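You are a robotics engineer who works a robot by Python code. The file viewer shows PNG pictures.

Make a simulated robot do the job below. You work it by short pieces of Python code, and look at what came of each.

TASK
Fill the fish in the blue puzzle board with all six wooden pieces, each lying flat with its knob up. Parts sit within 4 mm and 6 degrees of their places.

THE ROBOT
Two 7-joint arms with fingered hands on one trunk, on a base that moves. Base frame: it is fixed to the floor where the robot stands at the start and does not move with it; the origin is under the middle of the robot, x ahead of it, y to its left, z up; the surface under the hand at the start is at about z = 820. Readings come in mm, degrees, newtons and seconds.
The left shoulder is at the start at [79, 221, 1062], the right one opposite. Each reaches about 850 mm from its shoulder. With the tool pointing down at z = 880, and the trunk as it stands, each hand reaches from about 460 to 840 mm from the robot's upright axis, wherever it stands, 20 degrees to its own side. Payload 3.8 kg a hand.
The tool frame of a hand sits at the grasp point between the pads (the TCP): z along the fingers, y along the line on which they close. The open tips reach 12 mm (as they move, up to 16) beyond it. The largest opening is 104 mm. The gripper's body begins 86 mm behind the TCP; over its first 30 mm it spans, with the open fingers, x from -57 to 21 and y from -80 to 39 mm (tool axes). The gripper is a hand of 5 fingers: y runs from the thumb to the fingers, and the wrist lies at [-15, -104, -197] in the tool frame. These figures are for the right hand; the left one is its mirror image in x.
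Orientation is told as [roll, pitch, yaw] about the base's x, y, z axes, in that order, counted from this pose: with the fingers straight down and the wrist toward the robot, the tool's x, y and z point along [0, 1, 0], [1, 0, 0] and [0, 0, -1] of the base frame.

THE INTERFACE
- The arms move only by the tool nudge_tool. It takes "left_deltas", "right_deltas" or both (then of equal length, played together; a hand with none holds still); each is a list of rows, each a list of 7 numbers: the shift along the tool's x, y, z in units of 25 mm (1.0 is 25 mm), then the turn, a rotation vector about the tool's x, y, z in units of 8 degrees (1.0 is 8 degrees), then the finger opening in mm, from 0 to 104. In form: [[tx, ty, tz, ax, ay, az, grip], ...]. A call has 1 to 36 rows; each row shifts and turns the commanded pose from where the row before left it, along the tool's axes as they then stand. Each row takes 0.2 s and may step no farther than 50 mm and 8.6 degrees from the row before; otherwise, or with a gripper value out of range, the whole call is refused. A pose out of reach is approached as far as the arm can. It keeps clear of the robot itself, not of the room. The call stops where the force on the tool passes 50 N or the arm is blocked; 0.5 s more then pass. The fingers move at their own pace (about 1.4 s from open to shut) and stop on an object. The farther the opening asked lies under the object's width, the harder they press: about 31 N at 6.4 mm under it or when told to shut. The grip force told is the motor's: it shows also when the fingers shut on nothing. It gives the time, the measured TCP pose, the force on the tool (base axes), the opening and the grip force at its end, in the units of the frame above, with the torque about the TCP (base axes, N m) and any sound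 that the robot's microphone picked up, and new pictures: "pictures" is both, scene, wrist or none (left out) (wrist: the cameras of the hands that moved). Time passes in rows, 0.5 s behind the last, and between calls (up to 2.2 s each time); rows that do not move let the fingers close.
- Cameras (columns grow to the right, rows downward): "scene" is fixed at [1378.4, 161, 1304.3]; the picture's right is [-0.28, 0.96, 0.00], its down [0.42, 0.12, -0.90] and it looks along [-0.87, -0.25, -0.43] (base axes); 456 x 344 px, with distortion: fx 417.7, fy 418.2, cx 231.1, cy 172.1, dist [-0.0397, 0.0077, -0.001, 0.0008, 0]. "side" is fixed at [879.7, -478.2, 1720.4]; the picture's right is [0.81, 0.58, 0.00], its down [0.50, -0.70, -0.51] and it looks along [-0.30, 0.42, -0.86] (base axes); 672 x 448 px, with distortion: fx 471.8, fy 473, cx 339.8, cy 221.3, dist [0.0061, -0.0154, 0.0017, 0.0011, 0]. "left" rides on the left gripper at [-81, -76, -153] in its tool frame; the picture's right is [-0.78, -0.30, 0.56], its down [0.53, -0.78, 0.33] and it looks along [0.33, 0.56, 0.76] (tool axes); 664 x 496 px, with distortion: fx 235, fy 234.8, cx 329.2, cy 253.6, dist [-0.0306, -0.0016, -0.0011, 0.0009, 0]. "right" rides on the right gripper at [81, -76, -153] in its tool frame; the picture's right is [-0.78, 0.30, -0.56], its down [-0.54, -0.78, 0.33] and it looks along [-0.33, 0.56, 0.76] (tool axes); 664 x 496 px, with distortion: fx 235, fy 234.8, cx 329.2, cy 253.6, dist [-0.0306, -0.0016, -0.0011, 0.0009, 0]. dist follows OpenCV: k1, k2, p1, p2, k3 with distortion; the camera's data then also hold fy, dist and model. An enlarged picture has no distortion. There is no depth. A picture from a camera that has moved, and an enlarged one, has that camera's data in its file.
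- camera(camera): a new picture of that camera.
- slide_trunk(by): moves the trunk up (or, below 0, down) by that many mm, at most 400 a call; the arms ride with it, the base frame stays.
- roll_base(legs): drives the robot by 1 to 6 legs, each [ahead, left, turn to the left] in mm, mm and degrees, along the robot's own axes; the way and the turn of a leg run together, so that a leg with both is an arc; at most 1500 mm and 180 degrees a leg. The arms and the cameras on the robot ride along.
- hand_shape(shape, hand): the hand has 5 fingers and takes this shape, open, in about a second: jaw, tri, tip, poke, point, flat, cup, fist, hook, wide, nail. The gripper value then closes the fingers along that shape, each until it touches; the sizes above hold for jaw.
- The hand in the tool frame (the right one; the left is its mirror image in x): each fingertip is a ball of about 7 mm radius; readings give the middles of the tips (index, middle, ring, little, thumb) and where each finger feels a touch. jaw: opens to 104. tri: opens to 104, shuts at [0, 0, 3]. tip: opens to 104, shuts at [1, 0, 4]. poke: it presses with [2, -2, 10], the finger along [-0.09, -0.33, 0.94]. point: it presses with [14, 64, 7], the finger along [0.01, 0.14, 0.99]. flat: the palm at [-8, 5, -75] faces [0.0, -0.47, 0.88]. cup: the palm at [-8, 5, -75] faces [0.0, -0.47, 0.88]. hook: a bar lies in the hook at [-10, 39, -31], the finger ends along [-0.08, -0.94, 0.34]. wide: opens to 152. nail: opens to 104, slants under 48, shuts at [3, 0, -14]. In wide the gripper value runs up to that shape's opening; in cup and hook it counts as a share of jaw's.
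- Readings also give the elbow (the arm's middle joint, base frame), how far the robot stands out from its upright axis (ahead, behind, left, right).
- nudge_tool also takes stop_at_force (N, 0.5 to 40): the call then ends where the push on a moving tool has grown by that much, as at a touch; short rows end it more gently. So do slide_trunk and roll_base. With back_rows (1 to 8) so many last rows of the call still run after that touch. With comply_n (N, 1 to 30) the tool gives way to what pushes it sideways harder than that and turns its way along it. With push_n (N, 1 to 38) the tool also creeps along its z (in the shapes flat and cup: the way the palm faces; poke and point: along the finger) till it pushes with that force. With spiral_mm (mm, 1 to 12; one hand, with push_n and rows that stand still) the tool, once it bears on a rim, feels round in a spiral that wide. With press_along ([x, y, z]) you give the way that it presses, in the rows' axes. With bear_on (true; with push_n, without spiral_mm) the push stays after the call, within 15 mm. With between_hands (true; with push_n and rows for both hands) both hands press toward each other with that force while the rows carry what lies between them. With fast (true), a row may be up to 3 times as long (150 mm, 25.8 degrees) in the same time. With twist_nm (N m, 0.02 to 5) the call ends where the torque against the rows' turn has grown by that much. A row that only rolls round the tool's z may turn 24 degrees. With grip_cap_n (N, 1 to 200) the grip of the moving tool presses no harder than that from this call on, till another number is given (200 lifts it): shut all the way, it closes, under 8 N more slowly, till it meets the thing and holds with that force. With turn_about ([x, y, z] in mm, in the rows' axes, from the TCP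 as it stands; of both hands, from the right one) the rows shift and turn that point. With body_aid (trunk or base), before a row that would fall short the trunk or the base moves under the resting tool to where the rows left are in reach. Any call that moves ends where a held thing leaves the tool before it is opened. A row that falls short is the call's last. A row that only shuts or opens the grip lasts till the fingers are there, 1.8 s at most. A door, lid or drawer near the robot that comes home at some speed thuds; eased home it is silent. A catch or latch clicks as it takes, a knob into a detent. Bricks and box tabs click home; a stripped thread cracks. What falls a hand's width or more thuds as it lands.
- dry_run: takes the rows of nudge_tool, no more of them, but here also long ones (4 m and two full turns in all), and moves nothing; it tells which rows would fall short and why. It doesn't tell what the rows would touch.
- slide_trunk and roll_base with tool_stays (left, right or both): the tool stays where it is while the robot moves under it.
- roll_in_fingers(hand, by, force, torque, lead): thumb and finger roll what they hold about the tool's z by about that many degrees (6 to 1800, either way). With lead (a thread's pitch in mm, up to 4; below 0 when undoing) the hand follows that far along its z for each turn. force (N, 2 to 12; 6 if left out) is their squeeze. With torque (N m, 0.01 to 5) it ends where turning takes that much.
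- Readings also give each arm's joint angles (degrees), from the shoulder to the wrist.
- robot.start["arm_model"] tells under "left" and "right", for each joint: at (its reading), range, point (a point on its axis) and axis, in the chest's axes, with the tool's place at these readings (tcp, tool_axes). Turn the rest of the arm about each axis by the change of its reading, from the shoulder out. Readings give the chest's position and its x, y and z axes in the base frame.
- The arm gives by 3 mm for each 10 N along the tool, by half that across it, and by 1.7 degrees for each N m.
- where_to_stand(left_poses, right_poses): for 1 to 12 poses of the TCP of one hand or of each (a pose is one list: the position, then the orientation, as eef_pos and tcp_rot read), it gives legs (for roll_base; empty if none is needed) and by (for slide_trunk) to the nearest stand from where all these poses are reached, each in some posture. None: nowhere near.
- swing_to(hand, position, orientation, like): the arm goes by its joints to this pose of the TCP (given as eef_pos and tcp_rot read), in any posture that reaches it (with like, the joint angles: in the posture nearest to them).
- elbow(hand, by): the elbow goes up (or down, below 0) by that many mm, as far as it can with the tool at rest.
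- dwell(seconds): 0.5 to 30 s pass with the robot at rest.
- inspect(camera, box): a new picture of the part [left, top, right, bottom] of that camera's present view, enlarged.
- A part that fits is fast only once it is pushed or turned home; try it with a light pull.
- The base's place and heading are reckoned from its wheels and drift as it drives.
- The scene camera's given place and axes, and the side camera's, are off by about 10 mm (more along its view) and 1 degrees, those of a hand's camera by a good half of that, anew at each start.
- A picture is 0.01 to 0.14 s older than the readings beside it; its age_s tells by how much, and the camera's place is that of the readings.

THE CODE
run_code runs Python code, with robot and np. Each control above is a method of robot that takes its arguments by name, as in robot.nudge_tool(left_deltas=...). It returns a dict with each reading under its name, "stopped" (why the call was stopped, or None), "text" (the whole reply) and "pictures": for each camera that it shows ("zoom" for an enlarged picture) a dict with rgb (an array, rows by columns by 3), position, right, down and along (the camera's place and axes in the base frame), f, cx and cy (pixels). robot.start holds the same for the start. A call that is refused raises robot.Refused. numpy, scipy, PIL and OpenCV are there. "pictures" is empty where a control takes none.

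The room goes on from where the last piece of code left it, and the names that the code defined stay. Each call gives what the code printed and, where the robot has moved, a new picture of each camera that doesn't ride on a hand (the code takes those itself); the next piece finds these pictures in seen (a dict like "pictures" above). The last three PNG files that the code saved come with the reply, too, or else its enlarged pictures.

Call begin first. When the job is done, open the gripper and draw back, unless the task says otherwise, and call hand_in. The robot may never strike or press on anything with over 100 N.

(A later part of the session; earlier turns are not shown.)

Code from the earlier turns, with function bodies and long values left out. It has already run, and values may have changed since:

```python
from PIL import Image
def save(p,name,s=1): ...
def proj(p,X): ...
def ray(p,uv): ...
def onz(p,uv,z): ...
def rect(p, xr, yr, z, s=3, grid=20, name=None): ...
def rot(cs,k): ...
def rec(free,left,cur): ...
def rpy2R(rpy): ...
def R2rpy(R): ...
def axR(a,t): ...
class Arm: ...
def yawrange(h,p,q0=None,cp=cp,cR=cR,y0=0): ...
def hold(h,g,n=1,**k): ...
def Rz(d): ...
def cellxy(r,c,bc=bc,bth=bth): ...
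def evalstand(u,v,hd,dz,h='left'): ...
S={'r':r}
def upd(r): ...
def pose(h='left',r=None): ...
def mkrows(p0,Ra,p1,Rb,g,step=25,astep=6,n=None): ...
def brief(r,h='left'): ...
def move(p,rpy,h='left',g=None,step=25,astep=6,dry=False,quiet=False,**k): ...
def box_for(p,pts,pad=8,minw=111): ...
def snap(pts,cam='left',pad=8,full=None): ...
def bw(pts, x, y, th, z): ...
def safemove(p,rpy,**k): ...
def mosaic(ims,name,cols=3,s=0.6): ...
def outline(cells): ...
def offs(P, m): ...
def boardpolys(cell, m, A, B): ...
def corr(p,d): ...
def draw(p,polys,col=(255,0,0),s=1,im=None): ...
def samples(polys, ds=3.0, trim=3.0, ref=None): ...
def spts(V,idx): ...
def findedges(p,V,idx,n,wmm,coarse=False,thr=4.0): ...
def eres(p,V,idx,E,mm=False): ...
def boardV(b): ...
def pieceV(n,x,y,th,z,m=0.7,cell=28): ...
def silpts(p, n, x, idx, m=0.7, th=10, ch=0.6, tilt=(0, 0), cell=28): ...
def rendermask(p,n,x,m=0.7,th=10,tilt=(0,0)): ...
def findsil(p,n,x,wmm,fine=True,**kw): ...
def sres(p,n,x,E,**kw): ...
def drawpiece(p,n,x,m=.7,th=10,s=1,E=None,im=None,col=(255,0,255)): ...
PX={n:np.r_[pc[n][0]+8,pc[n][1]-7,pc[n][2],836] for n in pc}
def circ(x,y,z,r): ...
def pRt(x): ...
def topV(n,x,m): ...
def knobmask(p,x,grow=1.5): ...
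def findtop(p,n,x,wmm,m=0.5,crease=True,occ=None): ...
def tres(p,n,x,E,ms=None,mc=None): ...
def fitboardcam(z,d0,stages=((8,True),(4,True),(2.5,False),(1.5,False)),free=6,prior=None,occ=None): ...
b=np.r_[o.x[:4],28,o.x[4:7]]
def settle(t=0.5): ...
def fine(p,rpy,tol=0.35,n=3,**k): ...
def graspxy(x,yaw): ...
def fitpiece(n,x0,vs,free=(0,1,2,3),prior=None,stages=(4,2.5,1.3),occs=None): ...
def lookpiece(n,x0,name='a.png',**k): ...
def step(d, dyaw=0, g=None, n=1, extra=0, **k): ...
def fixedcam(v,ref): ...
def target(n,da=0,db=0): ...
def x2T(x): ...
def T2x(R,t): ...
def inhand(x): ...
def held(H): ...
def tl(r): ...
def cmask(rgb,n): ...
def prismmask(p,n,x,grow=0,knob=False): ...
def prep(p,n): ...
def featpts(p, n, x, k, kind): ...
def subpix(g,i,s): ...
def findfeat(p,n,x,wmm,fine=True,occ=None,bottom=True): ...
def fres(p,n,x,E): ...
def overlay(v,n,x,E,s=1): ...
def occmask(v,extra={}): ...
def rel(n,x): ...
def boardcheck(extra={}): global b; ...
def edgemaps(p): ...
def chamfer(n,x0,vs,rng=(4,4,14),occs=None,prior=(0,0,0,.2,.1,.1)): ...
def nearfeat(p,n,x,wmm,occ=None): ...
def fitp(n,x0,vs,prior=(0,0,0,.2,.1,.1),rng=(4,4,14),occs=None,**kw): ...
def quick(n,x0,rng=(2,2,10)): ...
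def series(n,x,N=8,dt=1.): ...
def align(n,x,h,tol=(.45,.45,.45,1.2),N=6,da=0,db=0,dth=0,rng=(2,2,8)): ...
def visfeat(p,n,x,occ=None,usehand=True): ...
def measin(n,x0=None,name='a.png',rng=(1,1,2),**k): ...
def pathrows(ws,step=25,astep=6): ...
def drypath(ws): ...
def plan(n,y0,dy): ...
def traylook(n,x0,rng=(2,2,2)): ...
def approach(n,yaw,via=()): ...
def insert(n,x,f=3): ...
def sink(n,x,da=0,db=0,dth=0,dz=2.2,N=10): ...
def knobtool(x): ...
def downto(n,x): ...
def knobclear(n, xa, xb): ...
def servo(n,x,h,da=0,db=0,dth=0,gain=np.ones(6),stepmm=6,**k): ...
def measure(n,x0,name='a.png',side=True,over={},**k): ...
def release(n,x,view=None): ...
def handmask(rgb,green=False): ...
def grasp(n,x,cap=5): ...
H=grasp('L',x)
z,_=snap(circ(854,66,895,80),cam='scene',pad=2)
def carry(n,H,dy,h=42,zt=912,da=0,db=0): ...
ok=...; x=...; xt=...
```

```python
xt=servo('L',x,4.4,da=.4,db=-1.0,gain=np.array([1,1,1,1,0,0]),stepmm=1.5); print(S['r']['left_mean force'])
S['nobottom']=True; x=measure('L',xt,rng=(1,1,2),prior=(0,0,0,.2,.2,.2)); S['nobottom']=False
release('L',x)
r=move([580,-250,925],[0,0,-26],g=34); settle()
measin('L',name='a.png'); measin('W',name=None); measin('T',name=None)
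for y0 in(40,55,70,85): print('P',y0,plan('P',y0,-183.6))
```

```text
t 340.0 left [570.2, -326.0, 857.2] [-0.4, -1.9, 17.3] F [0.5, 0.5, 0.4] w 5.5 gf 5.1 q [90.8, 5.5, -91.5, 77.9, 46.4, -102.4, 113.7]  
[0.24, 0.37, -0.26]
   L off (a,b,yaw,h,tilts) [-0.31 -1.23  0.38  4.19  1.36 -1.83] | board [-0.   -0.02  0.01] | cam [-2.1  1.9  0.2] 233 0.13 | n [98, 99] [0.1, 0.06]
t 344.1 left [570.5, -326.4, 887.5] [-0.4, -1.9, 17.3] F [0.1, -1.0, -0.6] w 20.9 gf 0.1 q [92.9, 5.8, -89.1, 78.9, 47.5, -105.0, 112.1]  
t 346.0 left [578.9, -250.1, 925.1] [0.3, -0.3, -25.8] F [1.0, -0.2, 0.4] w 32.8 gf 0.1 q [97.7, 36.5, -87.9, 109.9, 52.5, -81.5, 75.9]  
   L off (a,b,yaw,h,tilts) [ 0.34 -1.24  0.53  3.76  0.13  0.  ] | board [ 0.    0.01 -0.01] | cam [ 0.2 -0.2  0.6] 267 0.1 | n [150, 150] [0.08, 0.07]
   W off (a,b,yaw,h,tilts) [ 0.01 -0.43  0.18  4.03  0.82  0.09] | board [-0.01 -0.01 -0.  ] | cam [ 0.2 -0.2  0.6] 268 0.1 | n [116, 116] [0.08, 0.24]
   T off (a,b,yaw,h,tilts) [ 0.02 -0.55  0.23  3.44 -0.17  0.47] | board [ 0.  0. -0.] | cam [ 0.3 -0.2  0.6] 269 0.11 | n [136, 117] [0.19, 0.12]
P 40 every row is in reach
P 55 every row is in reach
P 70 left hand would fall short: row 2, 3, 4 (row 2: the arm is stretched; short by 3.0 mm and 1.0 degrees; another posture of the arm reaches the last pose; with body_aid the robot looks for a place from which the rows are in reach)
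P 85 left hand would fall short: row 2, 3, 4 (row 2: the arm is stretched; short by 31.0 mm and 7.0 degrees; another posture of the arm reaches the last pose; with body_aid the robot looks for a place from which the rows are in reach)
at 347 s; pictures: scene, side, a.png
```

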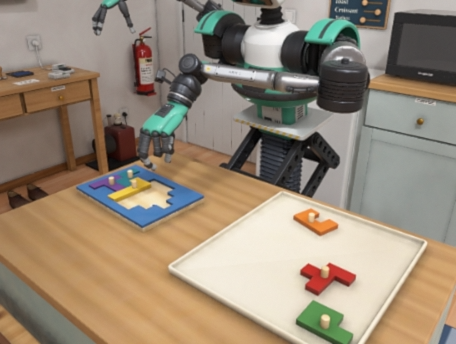

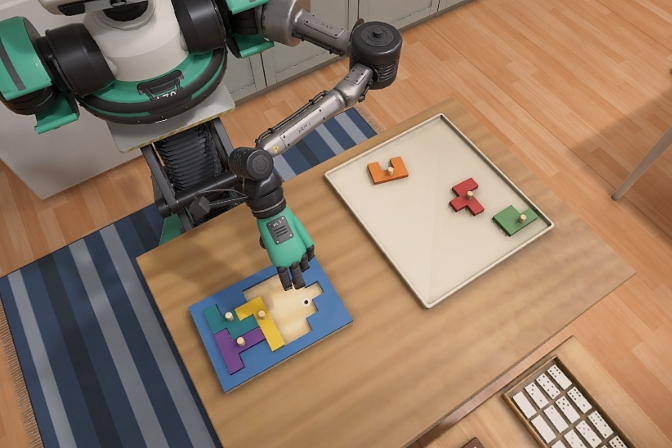

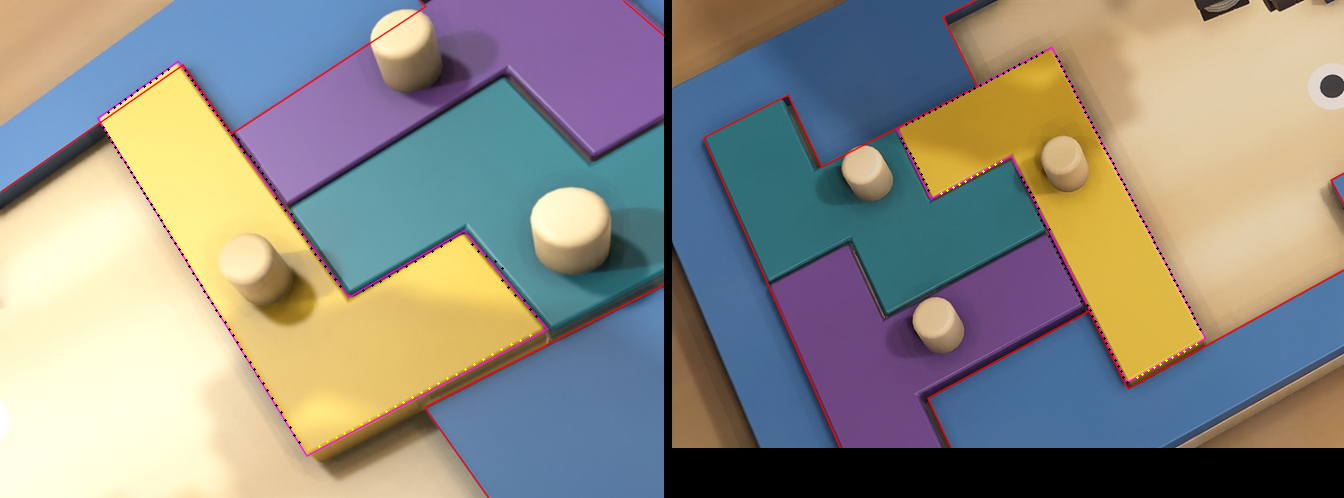

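```python
x,kt=approach('P',45,via=[([740,-50,925],10)])
```

```text
t 349.2 left [741.8, -49.4, 925.7] [0.4, 0.6, 9.9] F [0.0, 0.4, -0.1] w 32.8 gf 0.1 q [96.6, 57.1, -86.3, 98.9, 52.7, -84.0, 79.3]  
   elbow [485.9, 240.6, 1114.2]
t 351.8 left [895.5, 159.8, 909.0] [-0.3, 0.4, 45.0] F [-0.6, 0.6, 0.3] w 32.8 gf 0.1 q [95.8, 50.6, -85.8, 49.2, 52.5, -77.0, 73.9]  
   elbow [502.2, 205.8, 1105.3]
t 352.8 left [893.5, 158.3, 878.0] [-0.1, -0.4, 45.0] F [-0.5, 0.0, -0.1] w 32.8 gf 0.1 q [92.4, 50.5, -86.0, 49.7, 51.2, -74.4, 76.7]  
P [892.66 160.08 -22.08 836.83   0.02  -0.39] 101 [0.11] knob base in tool [ 1.92  0.52 41.27]
t 355.8 left [891.0, 159.7, 849.5] [-0.1, -0.4, 45.0] F [0.0, 0.6, 0.7] w 32.9 gf 0.0 q [89.3, 50.3, -85.8, 49.4, 50.6, -71.9, 78.4]  
P [892.65 160.53 -22.15 836.31   0.    -0.04] 82 [0.1] knob base in tool [-0.49  1.73 13.31]
at 356 s; pictures: scene, side, a.png
```

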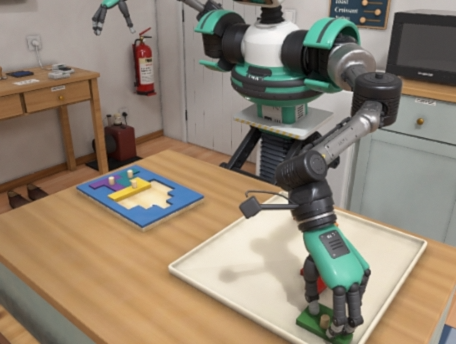

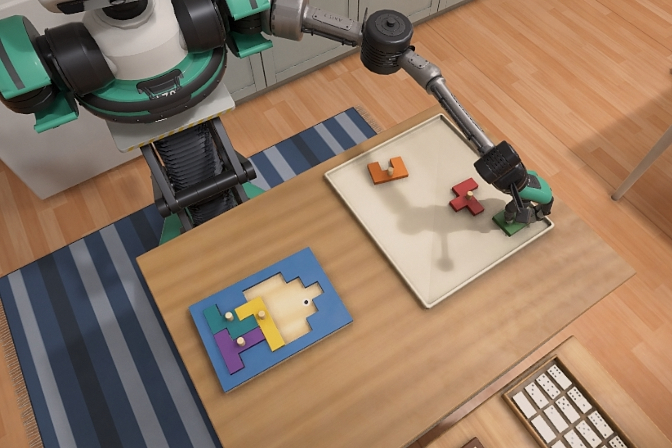

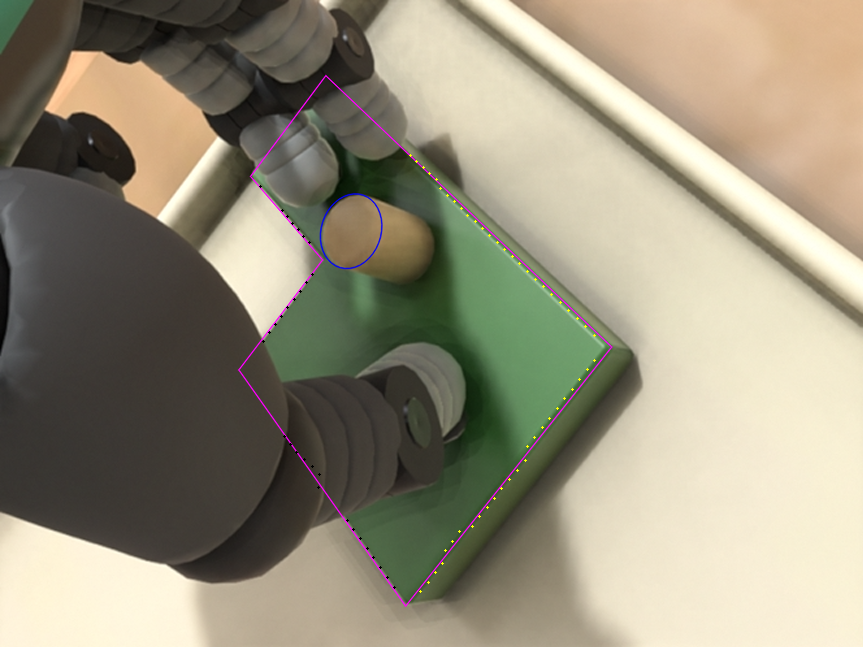

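```python
r=step(pose()[1]@np.array([-.5,.4,0]),extra=1)
H=grasp('P',x)
print(drypath([([800,90,912],-10),([715,35,912],-65),([715,35,850],-65),([715,35,912],-65),([715,35,912],50),([715,35,850],50)]))
```

```text
w 6.8 gf 3.1 [[-8.5, 10.3, 3.1], [9.3, 7.0, 4.6]] [-0.4, -11.2, 1.8] [[-4.7, 7.6, 3.7], [3.5, 5.2, 4.1], None, None, [-1.2, -4.4, 3.3]]
  w 4.0 gf 3.5 [[-8.5, 10.3, 3.1], [9.3, 7.0, 4.6]] [-0.1, -11.1, 2.6] [[-4.7, 7.4, 4.2], [4.7, 5.0, 4.0], None, None, [-1.3, -6.6, 5.5]]
  w 3.5 gf 4.0 [[-8.5, 10.3, 3.1], [9.3, 7.0, 4.6]] [0.8, -11.7, 3.1] [[-4.8, 6.1, 4.2], [3.9, 4.3, 4.1], None, None, [-0.8, -5.3, 2.6]]
[893.8 159.4 -25.8 844.6   2.1  -4.2]
t 364.0 left [891.1, 161.3, 908.4] [-0.1, -0.4, 45.0] F [0.0, 0.4, 0.2] w 6.9 gf 4.2 q [95.7, 51.8, -86.1, 51.7, 51.6, -77.5, 75.2]  
  w 6.9 gf 4.2 [[-8.5, 10.3, 3.1], [9.6, 9.1, 3.9]] [-0.4, -11.2, 3.7] [[-4.2, 6.8, 4.1], [4.6, 5.3, 3.8], None, None, [0.3, -4.9, 3.4]]
[892.2 160.2 -25.3 895.4  -0.9  -0.9]
every row is in reach
at 364 s; pictures: scene, side, a.png
```

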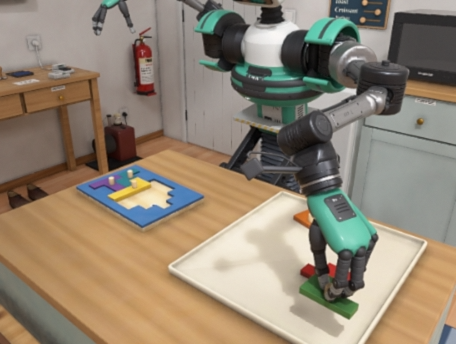

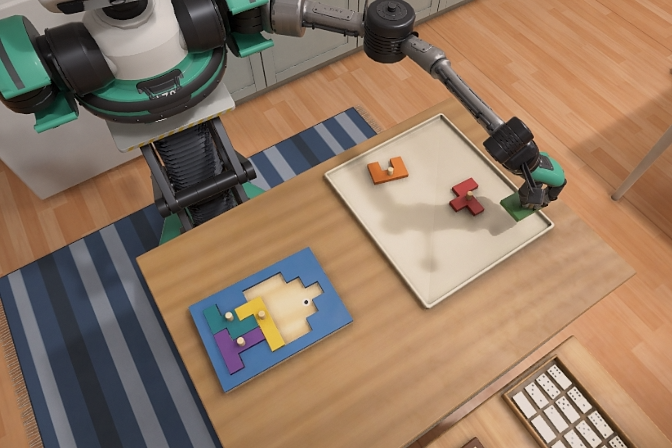

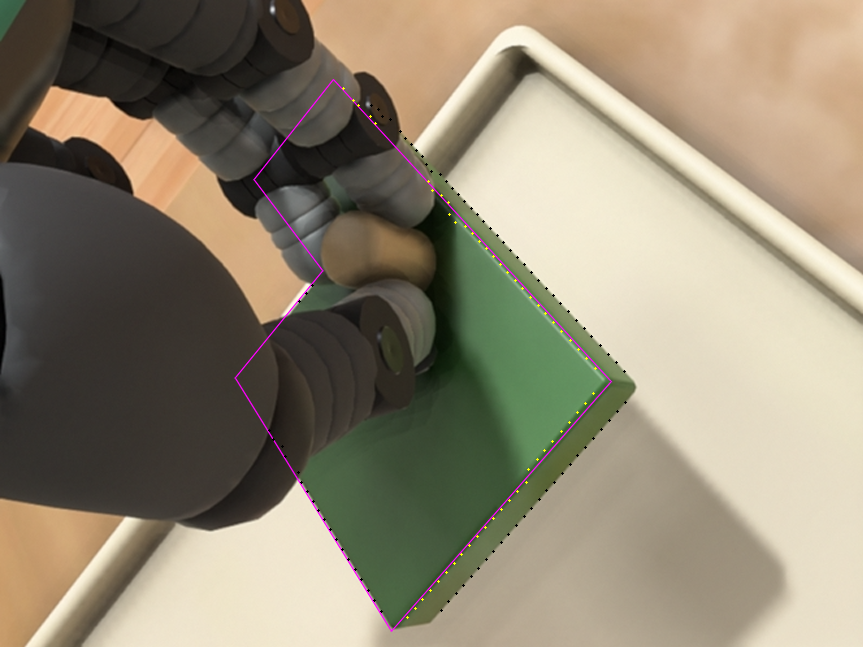

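```python
def park(n,H,xy,y1):
    y0=S['r']['left_tcp_rot'][2]; p0=pose()[0]
    for fr in(.5,1):
        r=safemove([*(p0[:2]+(np.array(xy)-p0[:2])*fr),910],[0,0,y0+(y1-y0)*fr],step=16,astep=3.5)
        assert r is not None and not r['stopped'] and r.get('left_touch') is not None
    r=step([0,0,844-held(H)[3]],n=5,extra=2); x=quick(n,held(H),(2,2,10)); print(x.round(1))
    r=step([0,0,837.0-x[3]],n=5,extra=3,stop_at_force=4); brief(r); print(r['left_mean force'])
    r=step([0,0,0],g=26,extra=2); r=step([0,0,35],n=5)
    x,kt=traylook(n,x,rng=(2,2,6)); PX[n]=x[:4].copy()
park('P',H,(715,35),-65)
x,kt=approach('P',48,via=[([715,35,910],-10)])
```

```text
t 367.7 left [802.6, 97.9, 910.6] [0.2, 0.0, -10.0] F [-0.5, -0.3, 0.1] w 6.4 gf 4.0 q [94.8, 76.3, -85.9, 90.3, 67.7, -57.5, 36.2]  
   elbow [434.0, 319.0, 1107.9]
t 371.3 left [714.6, 33.7, 911.7] [-0.1, -0.3, -64.9] F [0.1, 0.2, -1.7] w 6.4 gf 3.4 q [91.5, 79.7, -83.2, 95.0, 105.5, -55.0, -29.1]  
   elbow [418.1, 330.3, 1113.5]
[ 713.6   34.2 -134.1  844.6    1.5    1.7]
t 374.6 left [715.3, 36.1, 848.6] [0.0, -0.3, -64.7] F [-0.1, 0.3, 0.5] w 6.3 gf 3.6 q [84.8, 78.4, -85.2, 93.2, 105.9, -47.1, -32.8]  
[0.2, -0.24, -0.35]
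P [ 714.76   34.92 -132.13  835.99    0.03    0.03] 59 [0.03] knob base in tool [ 2.12 -0.22 48.5 ]
t 380.4 left [716.2, 36.3, 909.7] [0.2, 0.1, -10.0] F [-0.4, 0.8, -0.9] w 34.0 gf 0.2 q [92.8, 79.7, -85.3, 111.8, 58.2, -65.0, 55.2]  
   elbow [418.3, 331.3, 1110.3]
t 382.8 left [715.1, 32.9, 908.4] [-0.4, 0.1, 47.9] F [-0.1, -0.4, 0.3] w 34.0 gf 0.0 q [93.0, 61.1, -84.6, 102.2, 52.1, -104.5, 110.4]  
   elbow [476.2, 255.7, 1100.7]
t 383.9 left [714.4, 34.9, 879.3] [0.5, 0.1, 48.2] F [0.0, 0.3, -0.5] w 34.0 gf 0.0 q [91.2, 60.5, -87.1, 101.0, 51.3, -101.7, 112.3]  
P [ 714.77   33.48 -131.92  834.98    0.01    0.02] 88 [0.05] knob base in tool [-1.18 -0.72 44.01]
t 386.8 left [713.3, 32.6, 849.2] [0.5, 0.1, 48.3] F [-0.1, -0.1, 1.5] w 34.0 gf 0.2 q [88.0, 59.4, -88.1, 99.9, 49.3, -99.1, 114.4]  
P [ 714.21   34.57 -131.96  835.75    0.01    0.03] 78 [0.09] knob base in tool [ 0.45  2.28 13.46]
at 387 s; pictures: scene, side, a.png
```

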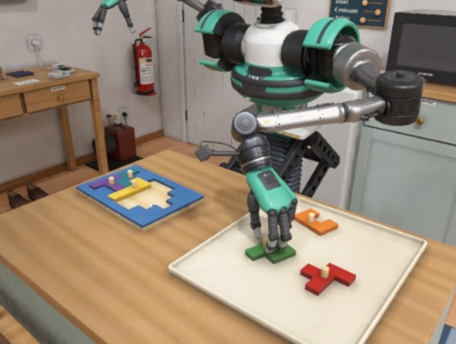

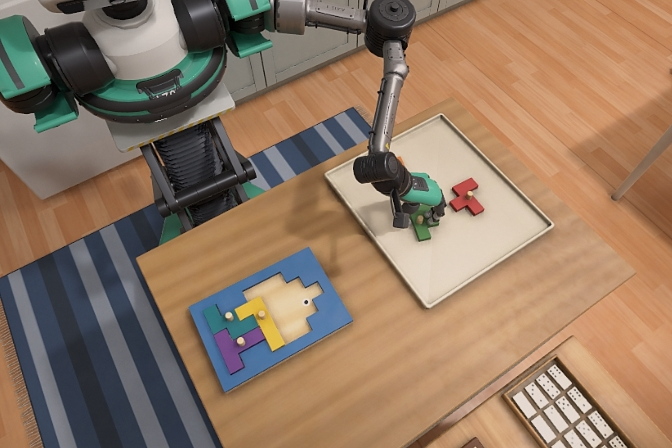

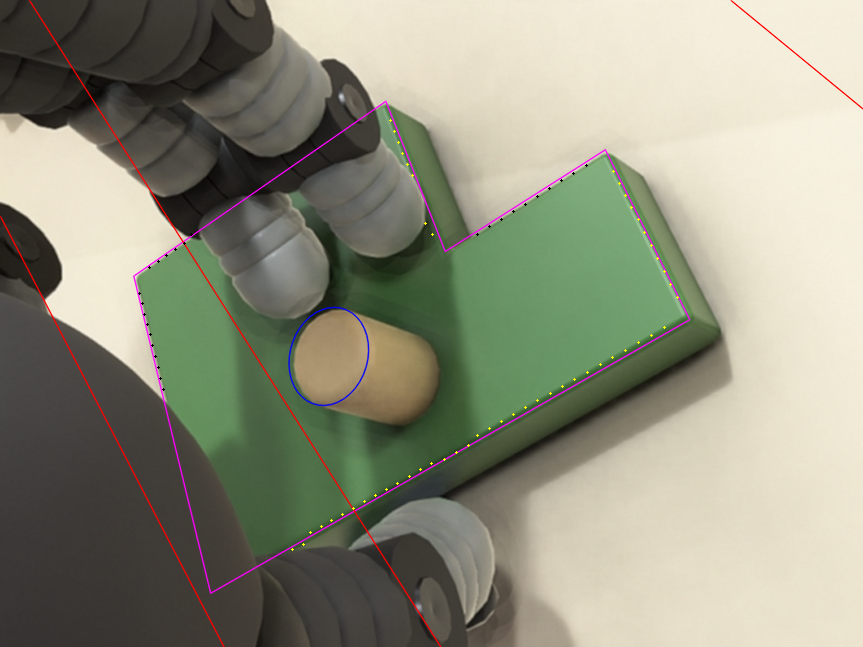

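```python
r=step(pose()[1]@np.array([0,.8,0]),extra=1)
H=grasp('P',x)
x=carry('P',H,-73.6)
```

```text
w 5.2 gf 5.4 [[-8.3, 8.7, 4.0], [8.9, 8.0, 3.5]] [-0.6, -10.9, 2.9] [[-4.7, 5.5, 4.8], [5.2, 5.4, 4.4], None, None, [0.2, -4.6, 2.4]]
  w 5.2 gf 5.2 [[-8.3, 8.7, 4.0], [8.9, 8.0, 3.5]] [-0.6, -10.9, 2.9] [[-4.8, 6.6, 4.6], [5.1, 5.7, 5.2], None, None, [0.3, -6.1, 2.8]]
  w 5.1 gf 4.9 [[-8.3, 8.7, 4.0], [8.9, 8.0, 3.5]] [-0.6, -10.9, 2.9] [[-5.0, 5.0, 3.6], [5.0, 6.7, 3.8], None, None, [-0.3, -4.7, 3.2]]
[ 713.4   32.4 -131.9  844.    -1.6    0.1]
t 395.5 left [713.7, 31.9, 908.5] [0.2, 0.1, 48.1] F [-0.1, -0.4, -0.7] w 5.1 gf 4.8 q [92.2, 60.6, -83.8, 101.8, 52.1, -105.3, 110.4]  
  w 5.1 gf 4.8 [[-8.7, 8.7, 4.9], [7.5, 8.3, 4.8]] [-0.6, -10.9, 2.9] [[-4.6, 5.4, 4.2], [5.1, 4.9, 4.4], None, None, [0.1, -4.5, 3.5]]
[ 712.7   32.8 -133.   894.2   -1.2   -0.1]
turn -72.72468460168815
t 398.4 left [623.1, -120.4, 914.4] [0.4, 0.1, 11.9] F [-0.3, -0.3, -0.3] w 5.1 gf 5.4 q [94.3, 49.2, -86.1, 115.6, 50.3, -99.7, 100.3]  
   elbow [500.0, 200.9, 1100.0]
t 401.3 left [533.8, -273.4, 911.2] [-0.1, -0.4, -24.4] F [0.5, 1.0, -0.4] w 6.3 gf 5.0 q [95.5, 30.3, -88.5, 112.0, 49.0, -86.3, 84.1]  
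   elbow [514.2, 103.9, 1096.6]
t 402.7 left [533.6, -274.3, 894.4] [-0.2, -0.4, -24.4] F [-0.6, 0.1, -0.1] w 6.3 gf 4.7 q [93.9, 30.2, -89.5, 111.6, 47.0, -85.2, 84.7]  
  w 6.3 gf 4.7 [[-8.7, 8.7, 4.9], [7.5, 8.3, 4.8]] [-0.9, -11.6, 1.9] [[-4.6, 5.0, 3.7], [4.9, 5.0, 3.2], None, None, [0.2, -4.7, 2.6]]
   P off (a,b,yaw,h,tilts) [ 0.53 -0.97  3.17 43.16 -0.57  2.63] | board [-0.   -0.01  0.  ] | cam [ 0.2  0.1 -0.3] 214 0.06 | n [106, 123] [0.18, 0.11]
at 403 s; pictures: scene, side, a.png
```

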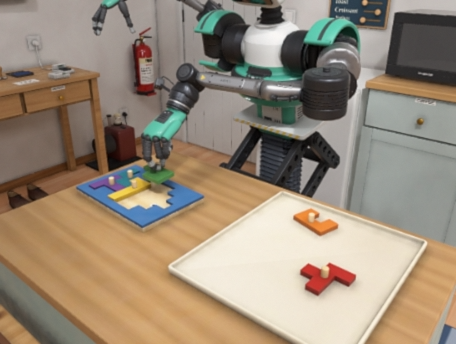

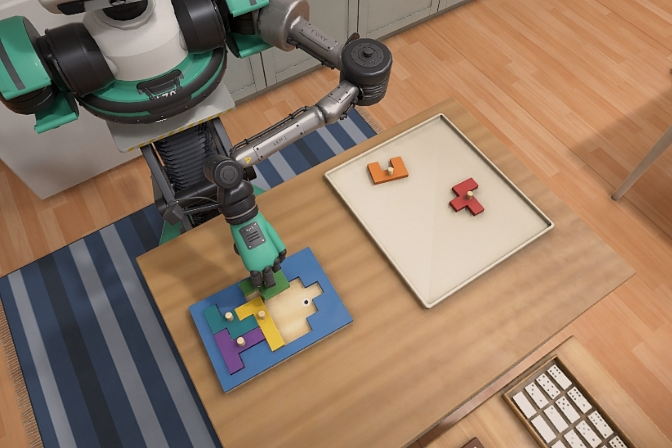

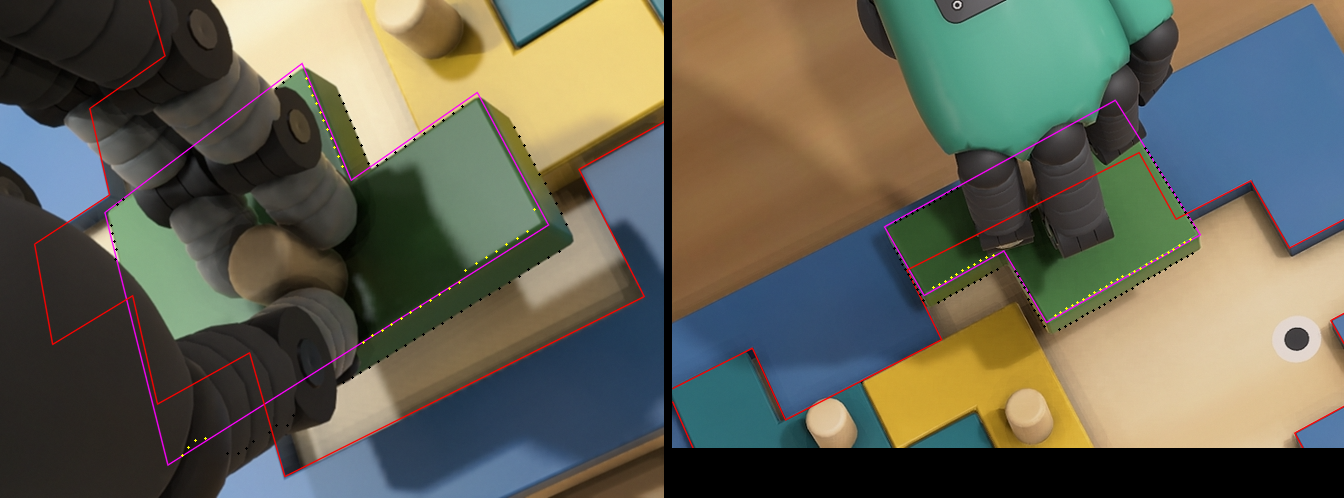

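```python
def twostage(n,x,a1,b1,a2,b2,tol1=(.7,.7,.8,1.3),tol2=(.5,.5,.6,1.5)):
    xt=servo(n,x,18.8,da=a1,db=b1); x=measure(n,xt,rng=(1,1,6))
    x,ok=align(n,x,18.5,da=a1,db=b1,tol=tol1,N=4,rng=(1,1,6)); print(ok)
    if not ok: return x,False
    xt=servo(n,x,14,da=a1,db=b1,gain=np.array([0,0,.5,1,0,0])); F=S['r']['left_mean force']; print(F); x=measure(n,xt,rng=(1,1,4))
    if F[2]>.8 or np.hypot(*x[4:])>2.2 or x[3]-b[3]>15.4: return x,False
    x,ok=align(n,x,14,da=a2,db=b2,tol=tol2,N=4,rng=(1,1,4)); print(ok)
    if not ok: return x,False
    x,ok=sink(n,x,a2,b2,dz=3.3,N=4); print(ok); tl(S['r']); return x,ok
x,ok=twostage('P',x,-.4,.2,.1,0)
```

```text
t 404.3 left [532.2, -274.1, 871.3] [1.4, -2.5, -27.8] F [0.4, 0.2, 0.8] w 6.5 gf 4.7 q [91.9, 30.7, -92.3, 112.7, 41.6, -82.6, 84.2]  
   P off (a,b,yaw,h,tilts) [-1.08  0.15 -1.94 19.47 -0.09  0.62] | board [-0.01  0.01 -0.  ] | cam [-1.6  1.2  0.9] 219 0.22 | n [113, 128] [0.28, 0.13]
t 405.1 left [533.3, -272.5, 870.4] [1.3, -2.4, -26.1] F [0.0, 0.1, -0.1] w 6.5 gf 5.0 q [92.7, 30.1, -93.2, 112.2, 42.1, -83.3, 85.9]  
   P off (a,b,yaw,h,tilts) [-0.4   0.65  0.11 18.71 -0.06  0.5 ] | board [ 0. -0. -0.] | cam [-0.1  0.9  0.4] 239 0.18 | n [109, 127] [0.13, 0.14]
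True
t 405.8 left [531.5, -273.6, 865.4] [1.3, -2.6, -26.2] F [0.0, 0.5, -0.2] w 6.5 gf 5.0 q [92.2, 30.2, -93.4, 112.3, 41.4, -83.0, 86.2]  
[-0.22, 0.25, -0.12]
   P off (a,b,yaw,h,tilts) [-1.27  0.54 -0.02 14.01 -0.12  0.46] | board [-0. -0.  0.] | cam [-0.8 -0.6  0.3] 201 0.04 | n [111, 128] [0.1, 0.14]
t 406.6 left [533.4, -274.2, 864.0] [1.3, -2.5, -26.0] F [-0.3, 0.3, -0.1] w 6.5 gf 5.4 q [92.1, 30.1, -93.4, 111.9, 41.4, -82.8, 86.0]  
   P off (a,b,yaw,h,tilts) [ 0.14  0.4   0.05 13.63  0.46  0.93] | board [ 0.  0. -0.] | cam [-0.2  0.1 -0.1] 188 0.04 | n [116, 127] [0.11, 0.14]
True
t 407.3 left [534.0, -274.1, 862.1] [1.6, -2.9, -26.2] F [0.0, 0.1, 0.0] w 6.5 gf 5.0 q [91.9, 29.8, -93.8, 111.8, 40.6, -82.9, 86.2]  
      F [0.06, -0.03, -0.79] T [0.02, -0.01, -0.01]
   P off (a,b,yaw,h,tilts) [ 0.42  0.3   0.2  10.61  1.1   0.38] | board [ 0. -0.  0.] | cam [ 0.2 -0.4 -0.1] 186 0.05 | n [62, 91] [0.16, 0.14]
t 408.0 left [532.6, -273.4, 858.8] [0.9, -3.4, -26.2] F [-0.2, 0.0, -0.3] w 6.5 gf 4.6 q [91.3, 30.3, -94.1, 112.5, 39.2, -82.2, 87.3]  
      F [0.66, 0.0, -0.27] T [-0.01, 0.02, -0.01]
   P off (a,b,yaw,h,tilts) [-0.46  0.02  0.28  7.17 -0.26  0.68] | board [-0. -0.  0.] | cam [-0.7 -0.9 -0.8] 184 0.05 | n [64, 78] [0.07, 0.13]
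t 408.7 left [533.5, -273.2, 855.9] [1.0, -3.5, -26.1] F [-0.3, 0.6, -0.6] w 6.5 gf 5.1 q [91.0, 30.3, -94.3, 112.3, 38.8, -82.0, 87.3]  
      F [-0.21, -0.15, -0.56] T [-0.03, 0.01, -0.05]
   P off (a,b,yaw,h,tilts) [-0.04  0.11  0.14  4.11  0.16  0.56] | board [-0.  0. -0.] | cam [0.2 0.1 0.2] 184 0.04 | n [64, 90] [0.1, 0.17]
True
  w 6.5 gf 5.1 [[-8.9, 8.1, 4.4], [7.5, 8.3, 4.8]] [-1.0, -11.2, 2.0] [[-5.4, 5.3, 3.7], [4.7, 5.1, 4.4], None, None, [0.5, -6.0, 2.7]]
at 409 s; pictures: scene, side, a.png
```

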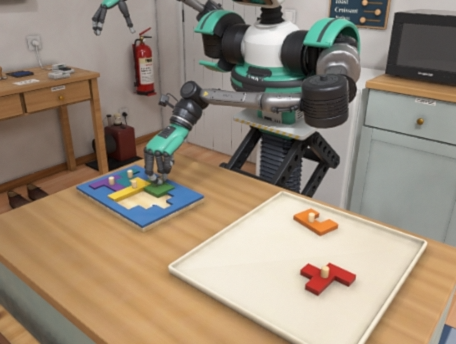

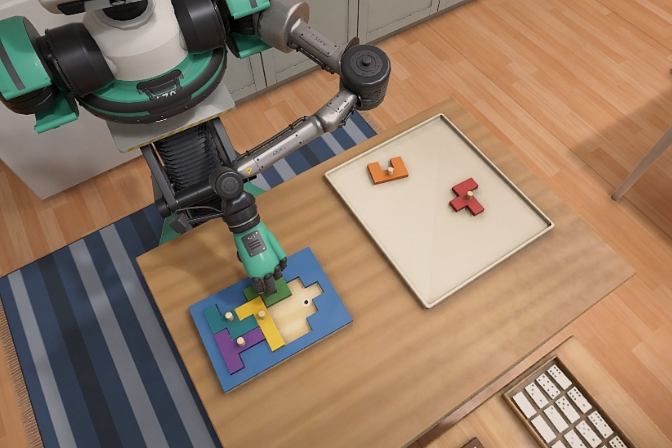

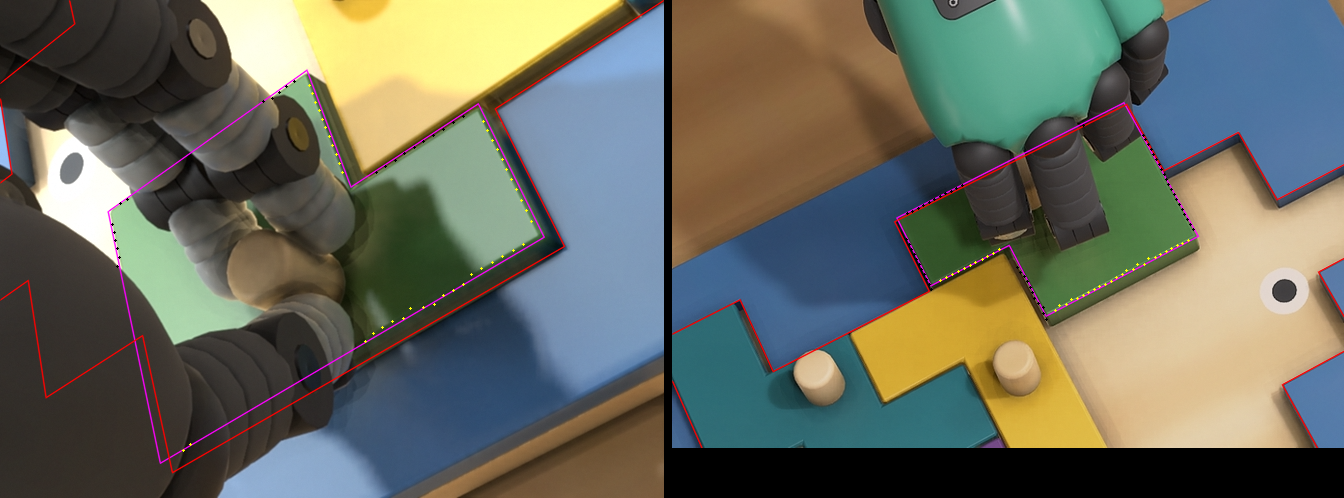

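```python
xt=servo('P',x,4.3,da=-1.0,db=-1.0,gain=np.array([1,1,1,1,0,0]),stepmm=1.5); print(S['r']['left_mean force'])
release('P',xt)
r=move([590,-200,925],[0,0,-26],g=34); settle()
measin('P',name='b.png'); measin('L',name=None)
x,kt=approach('F',48,via=[([690,-20,925],10)])
```

```text
t 409.4 left [533.3, -273.8, 856.7] [0.8, -3.4, -26.6] F [-0.4, -1.0, -0.8] w 6.5 gf 4.8 q [91.1, 30.3, -94.3, 112.5, 38.9, -81.8, 87.0]  
[-0.01, 0.06, -0.36]
t 413.0 left [532.7, -274.7, 885.7] [0.9, -3.4, -26.6] F [0.1, 0.6, -0.3] w 22.5 gf 0.1 q [93.1, 30.5, -91.4, 113.4, 42.3, -84.3, 85.2]  
t 414.4 left [591.3, -200.0, 926.5] [-0.1, -0.1, -26.3] F [0.6, 0.3, -0.4] w 31.5 gf 0.0 q [97.9, 46.9, -87.9, 116.6, 53.7, -78.7, 72.7]  
   P off (a,b,yaw,h,tilts) [-0.95 -0.62 -0.11  3.25  0.12 -0.04] | board [-0. -0.  0.] | cam [ 1.2  1.1 -1. ] 265 0.07 | n [122, 116] [0.24, 0.05]
   L off (a,b,yaw,h,tilts) [ 0.14 -1.25  0.53  3.59 -0.07 -0.24] | board [ 0. -0.  0.] | cam [ 1.2  1.1 -1. ] 265 0.07 | n [97, 150] [0.18, 0.06]
t 417.2 left [686.8, -18.9, 924.0] [0.1, -0.1, 10.4] F [-0.6, 0.3, 0.5] w 31.5 gf 0.0 q [95.5, 67.1, -86.3, 114.7, 51.4, -86.8, 84.9]  
   elbow [461.0, 285.2, 1113.6]
t 419.2 left [774.5, 149.5, 909.7] [0.0, 0.2, 47.9] F [-0.1, 0.8, -0.8] w 31.5 gf 0.2 q [96.9, 71.7, -88.6, 92.3, 52.2, -91.5, 94.6]  
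   elbow [449.4, 302.5, 1109.4]
t 420.2 left [771.8, 148.8, 878.0] [0.1, 0.0, 47.7] F [-0.3, 0.6, 0.0] w 31.5 gf 0.0 q [93.5, 71.6, -89.5, 92.6, 50.8, -88.5, 97.3]  
F [771.94 150.93 -25.65 835.66   0.02  -0.03] 98 [0.1] knob base in tool [ 1.25  1.81 42.54]
t 423.1 left [771.2, 150.1, 849.0] [0.0, 0.0, 47.7] F [0.1, 0.7, 0.3] w 31.5 gf 0.2 q [90.3, 71.3, -90.3, 91.9, 49.6, -85.3, 99.4]  
F [772.89 149.93 -25.58 836.38   0.02  -0.  ] 83 [0.1] knob base in tool [-1.36  1.02 12.82]
at 424 s; pictures: scene, side, b.png, a.png
```

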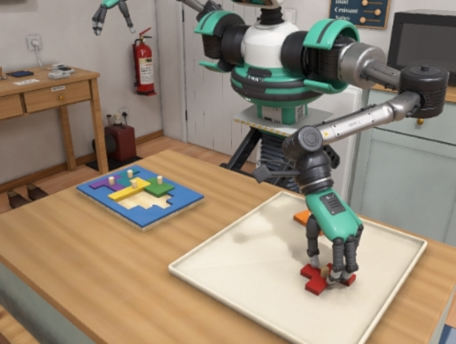

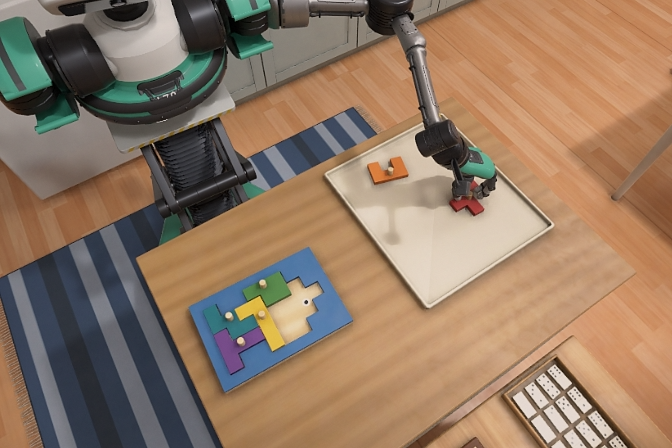

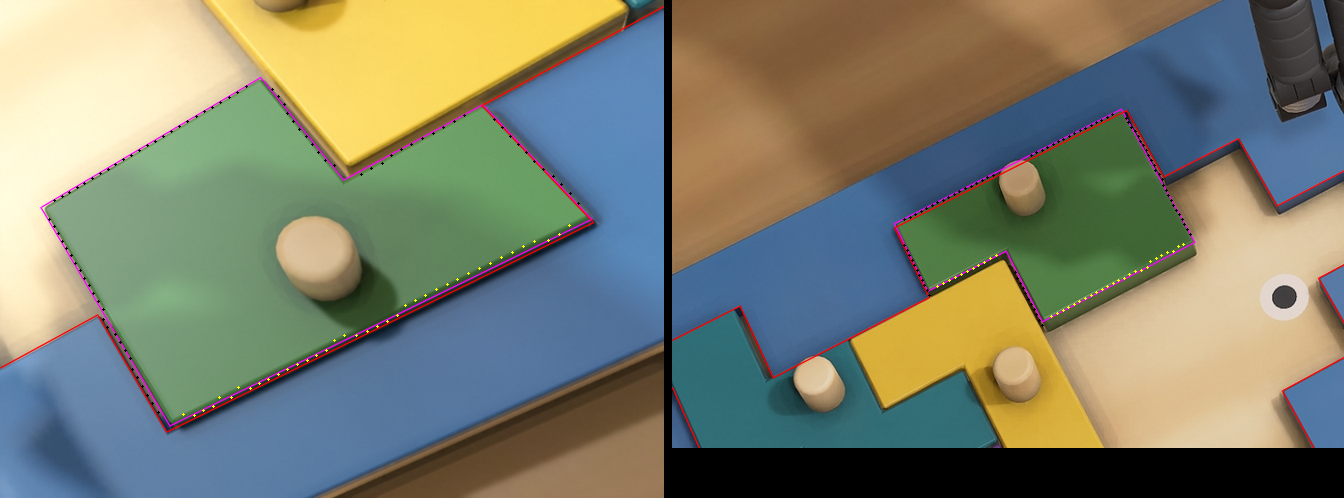

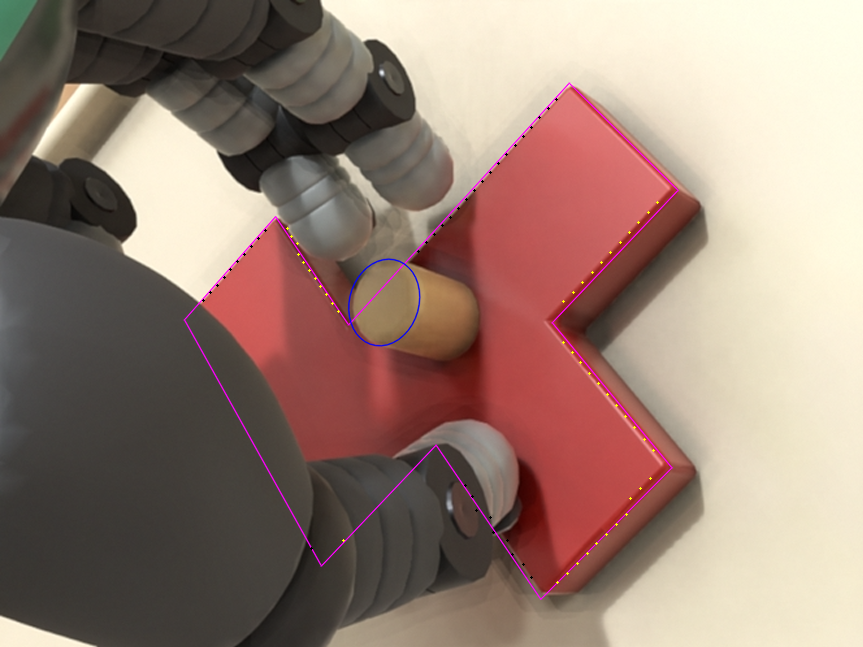

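```python
r=step(pose()[1]@np.array([-1.2,0,0]),extra=1)
H=grasp('F',x)
park('F',H,(730,50),-62)
x,kt=approach('F',46,via=[([730,50,910],-10)])
```

```text
w 4.7 gf 5.1 [[-9.3, 11.0, 4.2], [8.4, 9.1, 4.4]] [-0.2, -10.1, 3.3] [[-5.5, 5.2, 4.0], [5.1, 6.6, 3.8], None, None, [0.0, -5.1, 4.4]]
  w 3.8 gf 5.0 [[-9.3, 11.0, 4.2], [8.4, 9.1, 4.4]] [-0.2, -10.1, 3.3] [[-5.2, 5.7, 4.5], [5.3, 6.2, 4.1], None, None, [0.3, -4.4, 4.2]]
  w 3.8 gf 5.0 [[-9.3, 11.0, 4.2], [8.4, 9.1, 4.4]] [-0.2, -10.1, 3.3] [[-5.5, 6.6, 4.1], [5.4, 5.7, 3.4], None, None, [-0.7, -3.6, 4.3]]
[771.7 150.5 -24.  845.5   0.6  -0.1]
t 431.4 left [772.3, 148.4, 910.4] [0.0, 0.1, 47.7] F [0.9, 0.9, 0.0] w 3.8 gf 4.9 q [94.5, 72.1, -85.8, 93.4, 51.4, -92.3, 94.5]  
  w 3.8 gf 4.9 [[-9.3, 11.0, 4.2], [8.4, 9.1, 4.4]] [-0.2, -10.1, 3.3] [[-5.0, 6.0, 3.4], [5.0, 6.1, 3.2], None, None, [0.2, -4.5, 3.6]]
[771.7 149.1 -23.5 897.3   2.3   1.1]
t 435.0 left [751.3, 99.6, 910.0] [0.3, -0.1, -6.8] F [-0.3, 0.4, -0.5] w 3.8 gf 5.0 q [91.2, 83.6, -83.9, 104.2, 61.9, -60.6, 47.4]  
   elbow [406.4, 342.2, 1114.6]
t 438.7 left [729.6, 50.7, 910.0] [0.0, -0.2, -62.3] F [-0.6, 0.1, -0.3] w 3.8 gf 4.9 q [87.3, 79.4, -78.8, 92.0, 105.0, -55.5, -29.5]  
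   elbow [415.1, 332.2, 1111.8]
[ 731.7   48.5 -133.6  844.     1.2    0. ]
t 441.9 left [730.2, 50.8, 849.1] [0.1, -0.2, -62.2] F [0.3, -0.2, -1.0] w 3.8 gf 5.0 q [80.7, 78.1, -80.7, 90.1, 105.6, -47.6, -33.1]  
[-0.11, 0.02, -0.32]
F [ 730.4    47.84 -135.78  835.93    0.03   -0.14] 97 [0.13] knob base in tool [ 0.01  2.43 48.28]
t 447.4 left [730.0, 50.9, 910.2] [-0.2, 0.2, -10.1] F [-0.1, 0.2, -0.2] w 33.4 gf 0.1 q [84.8, 80.0, -76.7, 108.6, 59.5, -64.0, 51.0]  
   elbow [418.1, 332.3, 1106.1]
t 449.9 left [730.6, 44.3, 909.6] [0.3, -0.2, 46.2] F [0.0, -0.5, 0.5] w 33.4 gf 0.0 q [90.0, 61.6, -81.2, 99.5, 49.8, -102.9, 105.3]  
   elbow [473.3, 260.1, 1099.3]
t 450.9 left [730.1, 48.9, 879.7] [-0.1, 0.0, 46.1] F [0.0, 1.2, 0.6] w 33.4 gf 0.1 q [86.7, 62.1, -82.0, 99.5, 48.2, -99.4, 107.1]  
F [ 728.57   47.51 -135.61  836.32   -0.15   -0.01] 102 [0.07] knob base in tool [ 0.28 -2.13 42.98]
t 453.8 left [726.9, 45.6, 850.7] [-0.1, 0.0, 46.2] F [-0.3, 0.4, -0.5] w 33.4 gf 0.0 q [83.6, 61.2, -82.7, 98.7, 46.5, -97.1, 109.2]  
F [ 728.26   47.1  -135.51  837.53   -0.03    0.02] 93 [0.05] knob base in tool [ 0.24  2.03 13.27]
at 454 s; pictures: scene, side, a.png
```

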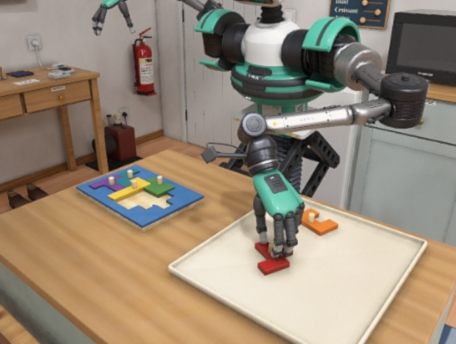

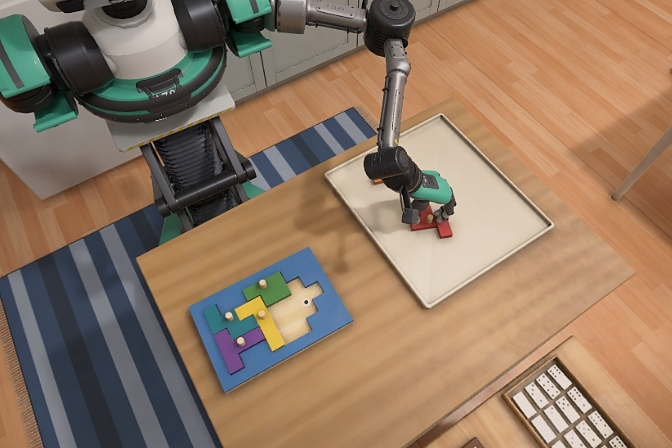

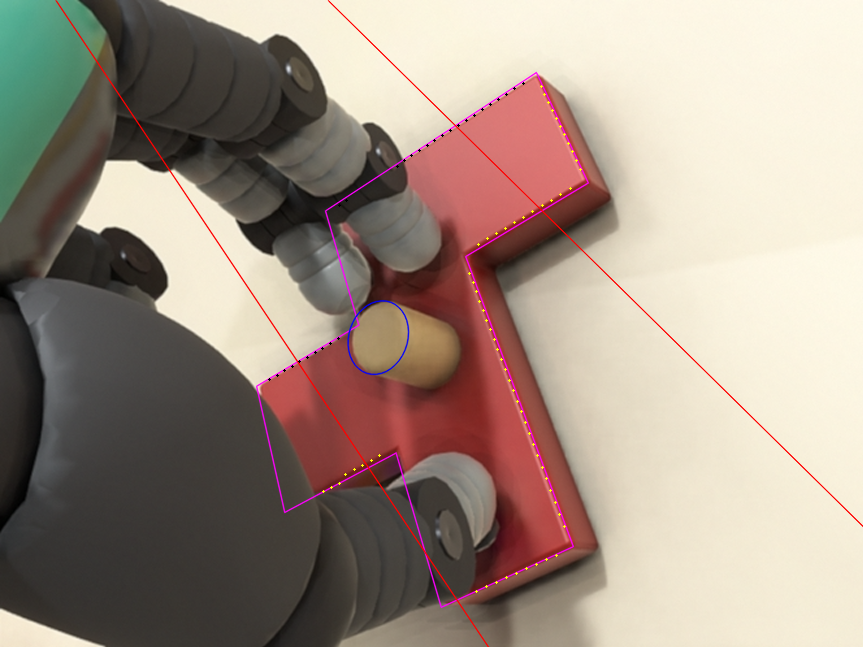

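```python
r=step(pose()[1]@np.array([0,.7,0]),extra=1)
H=grasp('F',x)
x=carry('F',H,-70)
```

```text
w 6.5 gf 5.1 [[-8.9, 9.3, 4.5], [8.1, 9.1, 3.7]] [-0.1, -11.0, 2.0] [[-5.1, 5.0, 3.9], [5.3, 6.3, 4.2], None, None, [0.3, -5.1, 3.8]]
  w 6.5 gf 5.5 [[-8.9, 9.3, 4.5], [8.1, 9.1, 3.7]] [-0.1, -11.0, 2.0] [[-5.3, 5.3, 4.5], [5.3, 5.5, 3.8], None, None, [1.2, -5.2, 3.4]]
  w 6.4 gf 4.9 [[-8.9, 9.3, 4.5], [8.3, 10.5, 4.1]] [-0.1, -11.0, 2.0] [[-4.8, 6.1, 4.1], [5.0, 5.8, 3.7], None, None, [0.0, -5.1, 3.0]]
[ 727.9   45.  -137.8  847.1   -2.4   -0.6]
t 462.3 left [727.5, 44.9, 910.1] [-0.2, 0.0, 46.2] F [0.4, 0.3, 0.8] w 5.1 gf 4.8 q [89.9, 62.3, -80.9, 100.6, 50.1, -102.8, 105.6]  
  w 5.1 gf 4.8 [[-8.9, 9.3, 4.5], [9.4, 9.1, 2.9]] [0.0, -11.2, 3.0] [[-4.7, 5.5, 4.0], [4.4, 5.2, 3.3], None, None, [0.2, -4.8, 3.3]]
[ 727.6   44.8 -136.7  895.9   -0.7   -0.5]
turn -69.03807431683595
t 464.9 left [667.9, -100.7, 912.3] [0.2, 0.1, 11.5] F [-0.2, 0.0, 0.6] w 5.1 gf 5.0 q [89.7, 51.8, -81.2, 109.7, 47.6, -95.4, 92.0]  
   elbow [495.9, 214.0, 1093.1]
t 467.4 left [608.0, -247.5, 912.9] [-0.2, -0.3, -22.8] F [-0.2, -0.2, 0.6] w 5.1 gf 5.1 q [92.2, 36.2, -84.2, 105.1, 48.9, -81.2, 73.6]  
   elbow [511.9, 136.5, 1094.4]
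t 468.9 left [606.6, -247.6, 896.5] [-0.2, -0.2, -22.8] F [-0.1, -0.4, -0.9] w 5.1 gf 5.2 q [90.6, 36.2, -85.1, 104.8, 47.2, -79.8, 74.3]  
  w 5.1 gf 5.2 [[-8.9, 9.3, 4.5], [8.1, 8.5, 3.2]] [0.0, -11.2, 3.0] [[-5.1, 4.7, 4.0], [5.7, 5.4, 2.7], None, None, [-0.3, -4.6, 2.7]]
   F off (a,b,yaw,h,tilts) [-0.36 -0.32 -1.51 42.72 -0.43  0.34] | board [-0.01 -0.    0.  ] | cam [-0.  -0.6 -0.1] 187 0.03 | n [140, 115] [0.13, 0.13]
at 469 s; pictures: scene, side, a.png
```

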